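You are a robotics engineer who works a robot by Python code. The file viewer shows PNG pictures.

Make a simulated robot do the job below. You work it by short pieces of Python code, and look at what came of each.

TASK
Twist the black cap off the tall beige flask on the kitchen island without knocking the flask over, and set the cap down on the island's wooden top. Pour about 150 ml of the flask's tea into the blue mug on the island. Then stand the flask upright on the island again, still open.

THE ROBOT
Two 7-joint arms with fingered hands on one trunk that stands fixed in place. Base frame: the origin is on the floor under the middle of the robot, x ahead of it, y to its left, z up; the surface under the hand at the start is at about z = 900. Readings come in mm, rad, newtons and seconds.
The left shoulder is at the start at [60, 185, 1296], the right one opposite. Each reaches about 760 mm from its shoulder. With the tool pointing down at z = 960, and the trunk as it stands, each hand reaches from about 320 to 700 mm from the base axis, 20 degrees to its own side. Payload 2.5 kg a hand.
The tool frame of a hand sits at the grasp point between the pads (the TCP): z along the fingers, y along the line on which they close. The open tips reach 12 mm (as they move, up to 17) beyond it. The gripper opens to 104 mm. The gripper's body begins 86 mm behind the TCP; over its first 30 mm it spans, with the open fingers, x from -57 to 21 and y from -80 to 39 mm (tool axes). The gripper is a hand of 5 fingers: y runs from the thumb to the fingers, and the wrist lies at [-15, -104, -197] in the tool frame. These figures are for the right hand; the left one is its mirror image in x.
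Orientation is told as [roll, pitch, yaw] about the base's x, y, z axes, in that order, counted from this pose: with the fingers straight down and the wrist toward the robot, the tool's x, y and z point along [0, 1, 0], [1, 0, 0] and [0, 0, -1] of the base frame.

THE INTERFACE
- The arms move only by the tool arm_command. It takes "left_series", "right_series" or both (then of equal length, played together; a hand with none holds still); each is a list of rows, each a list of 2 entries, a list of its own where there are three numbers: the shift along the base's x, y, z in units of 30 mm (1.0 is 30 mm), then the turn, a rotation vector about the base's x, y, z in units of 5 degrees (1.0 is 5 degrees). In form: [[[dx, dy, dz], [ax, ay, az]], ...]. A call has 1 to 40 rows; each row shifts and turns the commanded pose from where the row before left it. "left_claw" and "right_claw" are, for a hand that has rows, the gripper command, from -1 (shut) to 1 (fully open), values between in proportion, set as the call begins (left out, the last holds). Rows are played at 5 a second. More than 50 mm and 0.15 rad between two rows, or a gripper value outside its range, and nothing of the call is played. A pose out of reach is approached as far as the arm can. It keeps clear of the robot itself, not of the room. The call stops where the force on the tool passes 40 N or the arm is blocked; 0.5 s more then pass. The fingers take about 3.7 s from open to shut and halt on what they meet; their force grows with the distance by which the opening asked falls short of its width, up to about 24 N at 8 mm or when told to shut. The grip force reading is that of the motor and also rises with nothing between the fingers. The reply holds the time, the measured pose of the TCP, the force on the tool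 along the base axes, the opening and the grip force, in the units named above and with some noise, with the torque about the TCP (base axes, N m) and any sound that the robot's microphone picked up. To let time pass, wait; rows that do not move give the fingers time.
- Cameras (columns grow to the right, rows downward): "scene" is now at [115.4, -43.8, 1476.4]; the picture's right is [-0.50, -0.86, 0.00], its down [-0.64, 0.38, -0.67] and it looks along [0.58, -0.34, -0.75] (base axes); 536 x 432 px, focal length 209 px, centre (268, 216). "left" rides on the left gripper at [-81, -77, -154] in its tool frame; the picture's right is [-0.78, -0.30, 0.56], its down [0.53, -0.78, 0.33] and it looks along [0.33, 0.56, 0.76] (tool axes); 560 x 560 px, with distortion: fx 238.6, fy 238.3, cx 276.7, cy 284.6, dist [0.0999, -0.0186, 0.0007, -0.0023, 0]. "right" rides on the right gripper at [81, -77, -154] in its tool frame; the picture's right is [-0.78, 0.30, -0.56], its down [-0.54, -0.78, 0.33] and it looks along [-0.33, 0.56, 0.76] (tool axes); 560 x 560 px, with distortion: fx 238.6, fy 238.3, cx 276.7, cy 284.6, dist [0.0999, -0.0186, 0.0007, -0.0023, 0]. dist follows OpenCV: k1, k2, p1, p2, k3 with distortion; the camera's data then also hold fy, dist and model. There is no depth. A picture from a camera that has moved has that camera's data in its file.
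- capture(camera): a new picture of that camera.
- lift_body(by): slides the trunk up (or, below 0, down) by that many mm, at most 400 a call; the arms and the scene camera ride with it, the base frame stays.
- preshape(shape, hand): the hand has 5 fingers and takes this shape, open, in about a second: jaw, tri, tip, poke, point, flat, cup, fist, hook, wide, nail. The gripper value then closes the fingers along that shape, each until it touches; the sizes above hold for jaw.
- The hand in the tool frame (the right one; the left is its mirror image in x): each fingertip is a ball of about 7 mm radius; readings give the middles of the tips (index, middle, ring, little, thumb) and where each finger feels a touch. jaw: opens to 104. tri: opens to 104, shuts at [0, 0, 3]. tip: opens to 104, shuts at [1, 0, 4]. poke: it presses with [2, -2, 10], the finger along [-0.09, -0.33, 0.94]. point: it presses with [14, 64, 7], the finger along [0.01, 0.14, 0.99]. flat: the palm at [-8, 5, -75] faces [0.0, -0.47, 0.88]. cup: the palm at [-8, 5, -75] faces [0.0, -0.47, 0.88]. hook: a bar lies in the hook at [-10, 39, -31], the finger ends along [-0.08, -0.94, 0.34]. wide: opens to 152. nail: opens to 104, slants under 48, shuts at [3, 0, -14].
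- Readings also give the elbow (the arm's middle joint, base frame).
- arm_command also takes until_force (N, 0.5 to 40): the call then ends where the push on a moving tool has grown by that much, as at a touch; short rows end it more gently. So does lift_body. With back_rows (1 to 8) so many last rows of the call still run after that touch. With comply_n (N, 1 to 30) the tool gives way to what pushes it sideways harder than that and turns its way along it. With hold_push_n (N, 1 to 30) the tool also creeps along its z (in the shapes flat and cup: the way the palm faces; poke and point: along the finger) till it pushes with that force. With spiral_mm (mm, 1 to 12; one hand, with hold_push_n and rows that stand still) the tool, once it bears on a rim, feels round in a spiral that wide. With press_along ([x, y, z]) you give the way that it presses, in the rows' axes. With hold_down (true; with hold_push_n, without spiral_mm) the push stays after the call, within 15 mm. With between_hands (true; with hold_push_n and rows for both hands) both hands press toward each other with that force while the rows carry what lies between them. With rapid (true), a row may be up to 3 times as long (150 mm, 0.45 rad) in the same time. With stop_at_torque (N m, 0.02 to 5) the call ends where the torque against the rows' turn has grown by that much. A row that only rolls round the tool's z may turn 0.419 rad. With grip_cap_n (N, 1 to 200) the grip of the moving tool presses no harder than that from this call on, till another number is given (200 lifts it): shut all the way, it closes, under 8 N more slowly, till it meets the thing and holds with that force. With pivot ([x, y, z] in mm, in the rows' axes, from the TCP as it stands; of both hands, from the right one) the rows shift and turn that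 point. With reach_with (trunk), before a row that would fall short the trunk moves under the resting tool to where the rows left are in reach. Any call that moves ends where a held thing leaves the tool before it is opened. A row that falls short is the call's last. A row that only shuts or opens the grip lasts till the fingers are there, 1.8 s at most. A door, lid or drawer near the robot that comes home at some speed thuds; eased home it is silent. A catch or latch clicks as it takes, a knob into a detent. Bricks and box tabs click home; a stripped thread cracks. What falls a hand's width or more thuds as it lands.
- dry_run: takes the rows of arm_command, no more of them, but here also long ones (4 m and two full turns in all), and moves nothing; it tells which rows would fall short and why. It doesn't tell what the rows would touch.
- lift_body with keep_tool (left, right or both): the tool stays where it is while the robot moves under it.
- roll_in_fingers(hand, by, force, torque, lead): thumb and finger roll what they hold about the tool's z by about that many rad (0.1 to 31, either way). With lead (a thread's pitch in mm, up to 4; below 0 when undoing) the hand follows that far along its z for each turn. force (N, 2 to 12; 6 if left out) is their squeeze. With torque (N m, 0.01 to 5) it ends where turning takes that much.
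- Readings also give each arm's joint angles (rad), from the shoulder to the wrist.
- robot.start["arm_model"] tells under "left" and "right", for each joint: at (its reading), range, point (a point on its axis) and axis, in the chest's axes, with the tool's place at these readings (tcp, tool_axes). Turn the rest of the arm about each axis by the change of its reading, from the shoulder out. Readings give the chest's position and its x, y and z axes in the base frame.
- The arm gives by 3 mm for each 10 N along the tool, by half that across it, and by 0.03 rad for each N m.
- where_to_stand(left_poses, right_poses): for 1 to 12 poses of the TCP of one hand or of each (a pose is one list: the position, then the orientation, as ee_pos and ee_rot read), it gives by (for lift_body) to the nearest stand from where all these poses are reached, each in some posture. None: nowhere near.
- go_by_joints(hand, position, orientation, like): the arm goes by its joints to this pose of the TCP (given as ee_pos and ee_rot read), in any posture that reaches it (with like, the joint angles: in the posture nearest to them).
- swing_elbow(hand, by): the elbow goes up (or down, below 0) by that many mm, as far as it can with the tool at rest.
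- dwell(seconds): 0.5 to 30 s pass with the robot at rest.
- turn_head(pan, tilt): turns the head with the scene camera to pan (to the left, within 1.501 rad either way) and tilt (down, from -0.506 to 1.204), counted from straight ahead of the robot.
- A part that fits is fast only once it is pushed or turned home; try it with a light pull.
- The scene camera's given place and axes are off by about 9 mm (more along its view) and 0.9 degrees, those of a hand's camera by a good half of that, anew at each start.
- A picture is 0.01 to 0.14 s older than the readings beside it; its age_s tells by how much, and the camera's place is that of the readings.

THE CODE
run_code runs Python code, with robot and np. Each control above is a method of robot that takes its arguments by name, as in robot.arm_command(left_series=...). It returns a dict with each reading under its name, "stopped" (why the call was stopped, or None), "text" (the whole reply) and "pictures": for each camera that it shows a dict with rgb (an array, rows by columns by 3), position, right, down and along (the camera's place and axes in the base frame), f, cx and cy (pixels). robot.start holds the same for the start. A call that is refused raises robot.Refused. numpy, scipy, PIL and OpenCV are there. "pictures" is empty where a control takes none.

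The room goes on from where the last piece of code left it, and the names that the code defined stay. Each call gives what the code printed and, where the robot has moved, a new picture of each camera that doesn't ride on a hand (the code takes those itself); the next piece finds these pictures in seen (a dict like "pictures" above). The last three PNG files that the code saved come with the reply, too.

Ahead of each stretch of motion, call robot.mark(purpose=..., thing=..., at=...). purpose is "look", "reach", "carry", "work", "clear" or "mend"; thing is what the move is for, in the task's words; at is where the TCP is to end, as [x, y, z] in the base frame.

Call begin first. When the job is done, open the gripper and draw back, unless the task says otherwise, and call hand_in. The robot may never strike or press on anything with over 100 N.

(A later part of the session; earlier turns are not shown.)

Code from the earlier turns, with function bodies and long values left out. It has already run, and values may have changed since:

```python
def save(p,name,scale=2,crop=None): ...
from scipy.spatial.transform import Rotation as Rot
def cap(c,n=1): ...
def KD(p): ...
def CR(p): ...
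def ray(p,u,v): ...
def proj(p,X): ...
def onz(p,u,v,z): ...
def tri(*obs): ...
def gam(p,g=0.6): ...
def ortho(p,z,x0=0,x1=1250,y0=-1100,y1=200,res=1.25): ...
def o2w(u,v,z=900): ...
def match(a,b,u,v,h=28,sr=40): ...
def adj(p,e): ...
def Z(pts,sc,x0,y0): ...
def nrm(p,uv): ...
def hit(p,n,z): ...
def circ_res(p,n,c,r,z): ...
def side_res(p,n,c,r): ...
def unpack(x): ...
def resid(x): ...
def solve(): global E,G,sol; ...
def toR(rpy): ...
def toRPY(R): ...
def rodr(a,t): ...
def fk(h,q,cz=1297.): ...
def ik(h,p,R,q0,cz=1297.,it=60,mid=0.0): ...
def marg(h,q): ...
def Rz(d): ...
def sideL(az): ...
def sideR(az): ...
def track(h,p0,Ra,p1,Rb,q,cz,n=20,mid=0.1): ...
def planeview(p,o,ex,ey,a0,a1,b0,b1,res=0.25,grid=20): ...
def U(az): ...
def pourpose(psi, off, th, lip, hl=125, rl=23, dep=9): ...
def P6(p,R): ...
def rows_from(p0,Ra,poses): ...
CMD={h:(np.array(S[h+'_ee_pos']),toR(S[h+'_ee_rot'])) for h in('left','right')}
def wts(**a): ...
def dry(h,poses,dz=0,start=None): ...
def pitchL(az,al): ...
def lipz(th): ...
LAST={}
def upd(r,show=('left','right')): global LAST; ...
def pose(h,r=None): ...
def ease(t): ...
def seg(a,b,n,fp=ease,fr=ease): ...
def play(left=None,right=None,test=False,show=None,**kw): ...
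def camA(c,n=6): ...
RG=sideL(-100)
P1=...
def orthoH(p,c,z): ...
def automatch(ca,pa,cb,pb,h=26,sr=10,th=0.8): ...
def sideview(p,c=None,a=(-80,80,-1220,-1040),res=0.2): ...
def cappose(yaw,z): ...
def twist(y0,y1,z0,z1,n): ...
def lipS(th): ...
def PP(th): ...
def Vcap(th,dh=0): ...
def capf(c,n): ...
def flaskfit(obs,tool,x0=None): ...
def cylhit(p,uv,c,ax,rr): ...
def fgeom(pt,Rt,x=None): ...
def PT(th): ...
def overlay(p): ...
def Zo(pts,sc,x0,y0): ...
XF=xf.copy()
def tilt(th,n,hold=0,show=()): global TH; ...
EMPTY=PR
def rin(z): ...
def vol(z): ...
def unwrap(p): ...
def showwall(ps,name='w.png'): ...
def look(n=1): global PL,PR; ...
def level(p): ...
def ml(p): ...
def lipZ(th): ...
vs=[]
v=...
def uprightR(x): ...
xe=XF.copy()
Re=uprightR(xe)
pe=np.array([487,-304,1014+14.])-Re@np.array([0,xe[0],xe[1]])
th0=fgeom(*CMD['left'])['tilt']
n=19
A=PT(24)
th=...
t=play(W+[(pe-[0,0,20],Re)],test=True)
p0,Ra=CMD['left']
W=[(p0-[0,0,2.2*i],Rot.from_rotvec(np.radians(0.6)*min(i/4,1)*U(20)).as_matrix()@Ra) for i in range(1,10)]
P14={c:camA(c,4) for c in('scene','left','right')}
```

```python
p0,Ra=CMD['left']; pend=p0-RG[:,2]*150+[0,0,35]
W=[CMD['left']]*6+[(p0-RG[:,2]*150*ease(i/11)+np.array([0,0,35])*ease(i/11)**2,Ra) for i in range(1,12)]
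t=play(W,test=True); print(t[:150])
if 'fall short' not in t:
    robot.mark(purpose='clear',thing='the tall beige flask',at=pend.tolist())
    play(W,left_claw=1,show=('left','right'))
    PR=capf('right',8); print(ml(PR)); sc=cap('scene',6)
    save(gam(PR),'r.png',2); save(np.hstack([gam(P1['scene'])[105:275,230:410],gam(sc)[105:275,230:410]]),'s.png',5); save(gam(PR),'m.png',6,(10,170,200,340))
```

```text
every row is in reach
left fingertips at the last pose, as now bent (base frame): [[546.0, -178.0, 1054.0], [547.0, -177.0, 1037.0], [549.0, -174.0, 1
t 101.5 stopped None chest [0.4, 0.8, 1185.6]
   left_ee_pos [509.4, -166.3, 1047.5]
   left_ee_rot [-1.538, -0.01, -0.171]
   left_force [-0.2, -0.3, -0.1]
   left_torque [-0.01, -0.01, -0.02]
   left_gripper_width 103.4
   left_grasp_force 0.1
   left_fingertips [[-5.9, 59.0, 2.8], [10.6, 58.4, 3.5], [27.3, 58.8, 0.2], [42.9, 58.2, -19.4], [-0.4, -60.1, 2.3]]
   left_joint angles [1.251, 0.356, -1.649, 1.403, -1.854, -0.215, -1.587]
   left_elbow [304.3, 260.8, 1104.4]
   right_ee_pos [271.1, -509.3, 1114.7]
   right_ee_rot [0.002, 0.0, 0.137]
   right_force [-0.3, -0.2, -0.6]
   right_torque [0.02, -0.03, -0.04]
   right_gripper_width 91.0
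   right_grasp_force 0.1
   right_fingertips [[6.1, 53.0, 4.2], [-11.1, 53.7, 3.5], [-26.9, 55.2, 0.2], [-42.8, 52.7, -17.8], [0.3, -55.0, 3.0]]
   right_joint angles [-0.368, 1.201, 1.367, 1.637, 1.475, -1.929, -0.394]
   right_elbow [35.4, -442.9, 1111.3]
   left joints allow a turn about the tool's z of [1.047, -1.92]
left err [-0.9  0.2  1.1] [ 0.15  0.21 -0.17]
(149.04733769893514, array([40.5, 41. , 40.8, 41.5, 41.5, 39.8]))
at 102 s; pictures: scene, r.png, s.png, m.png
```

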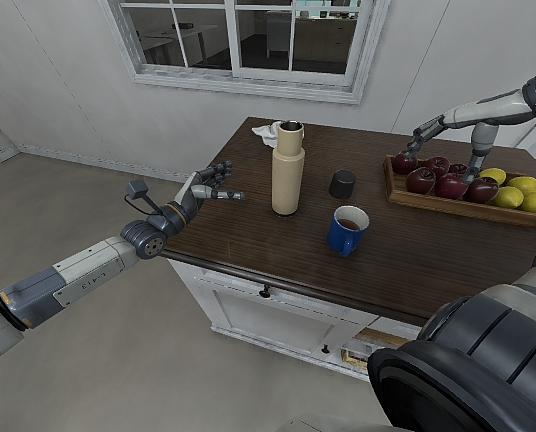

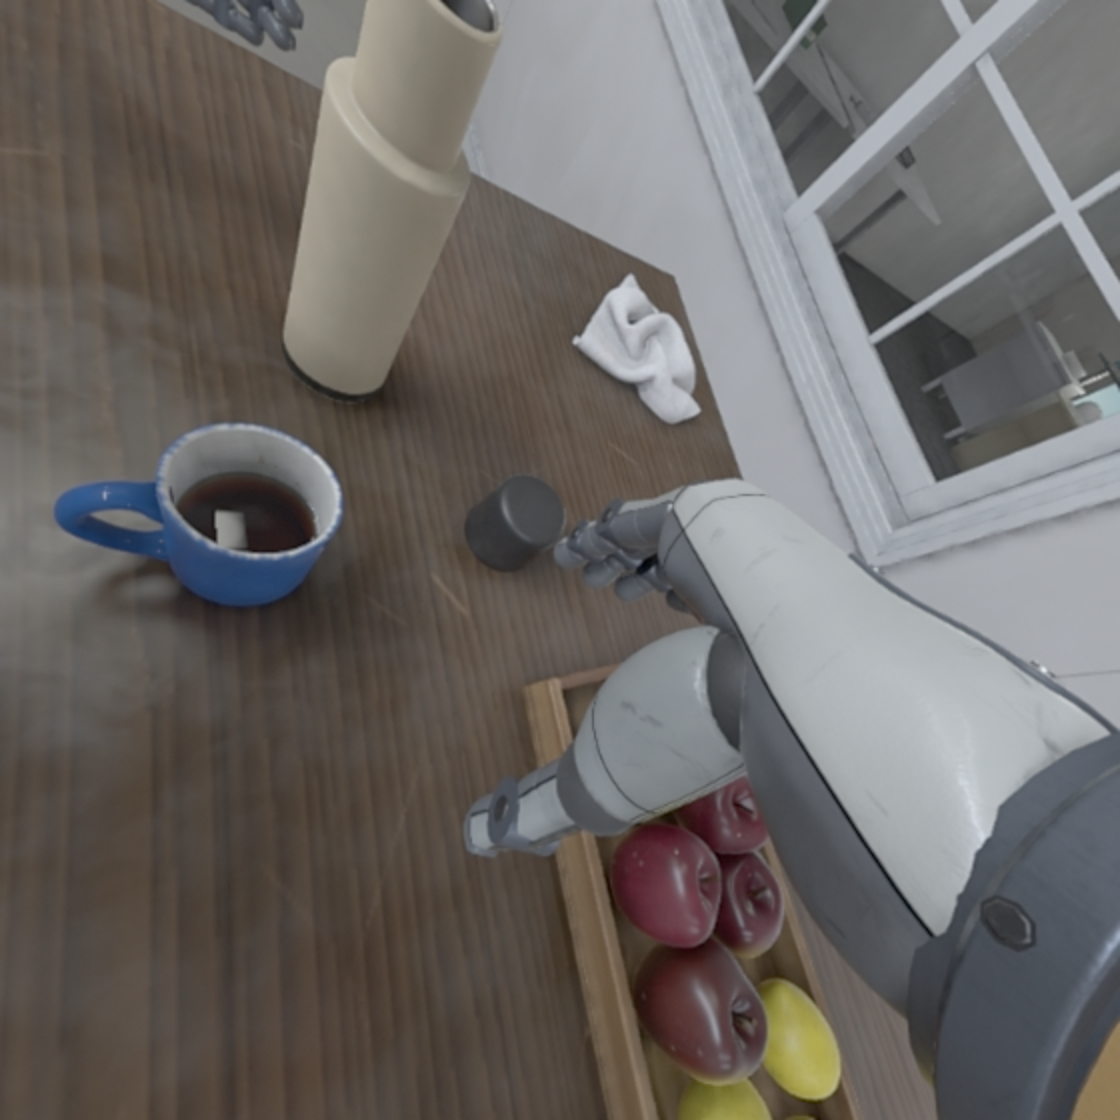

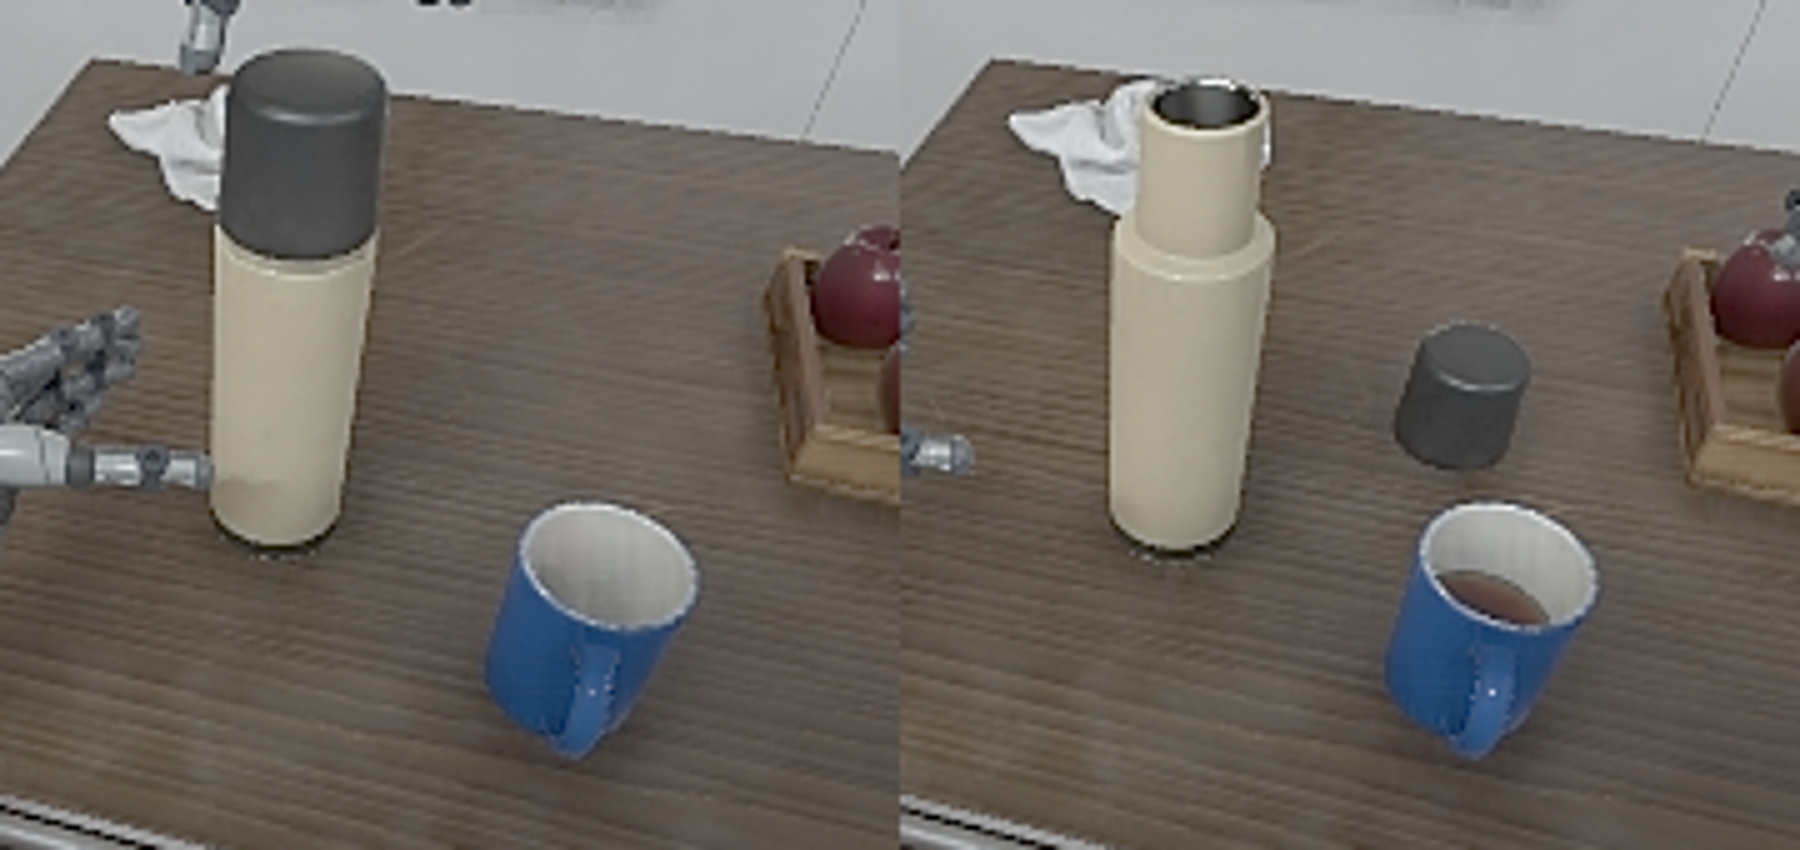

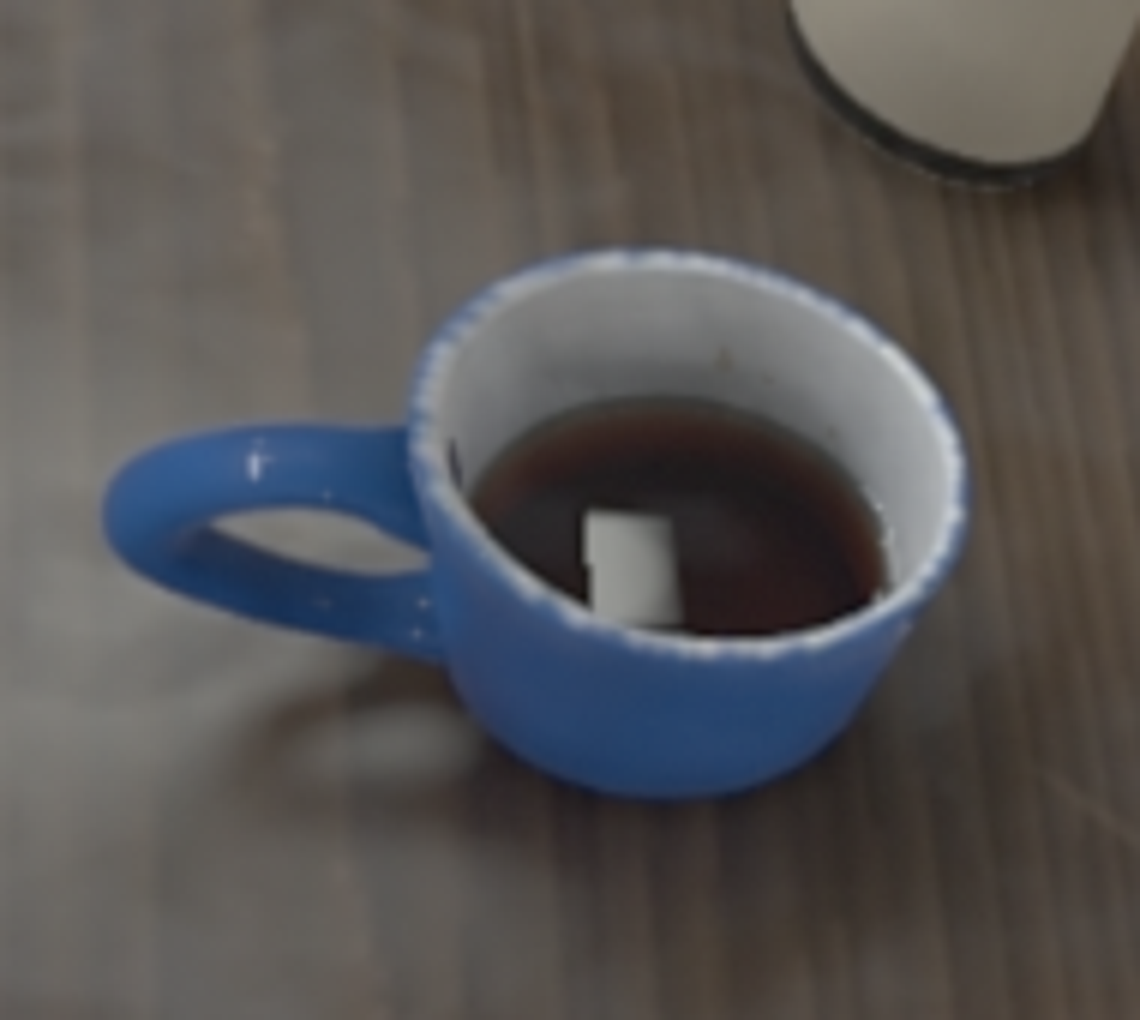

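Request:
hand_in()

```text
Handed in.
```

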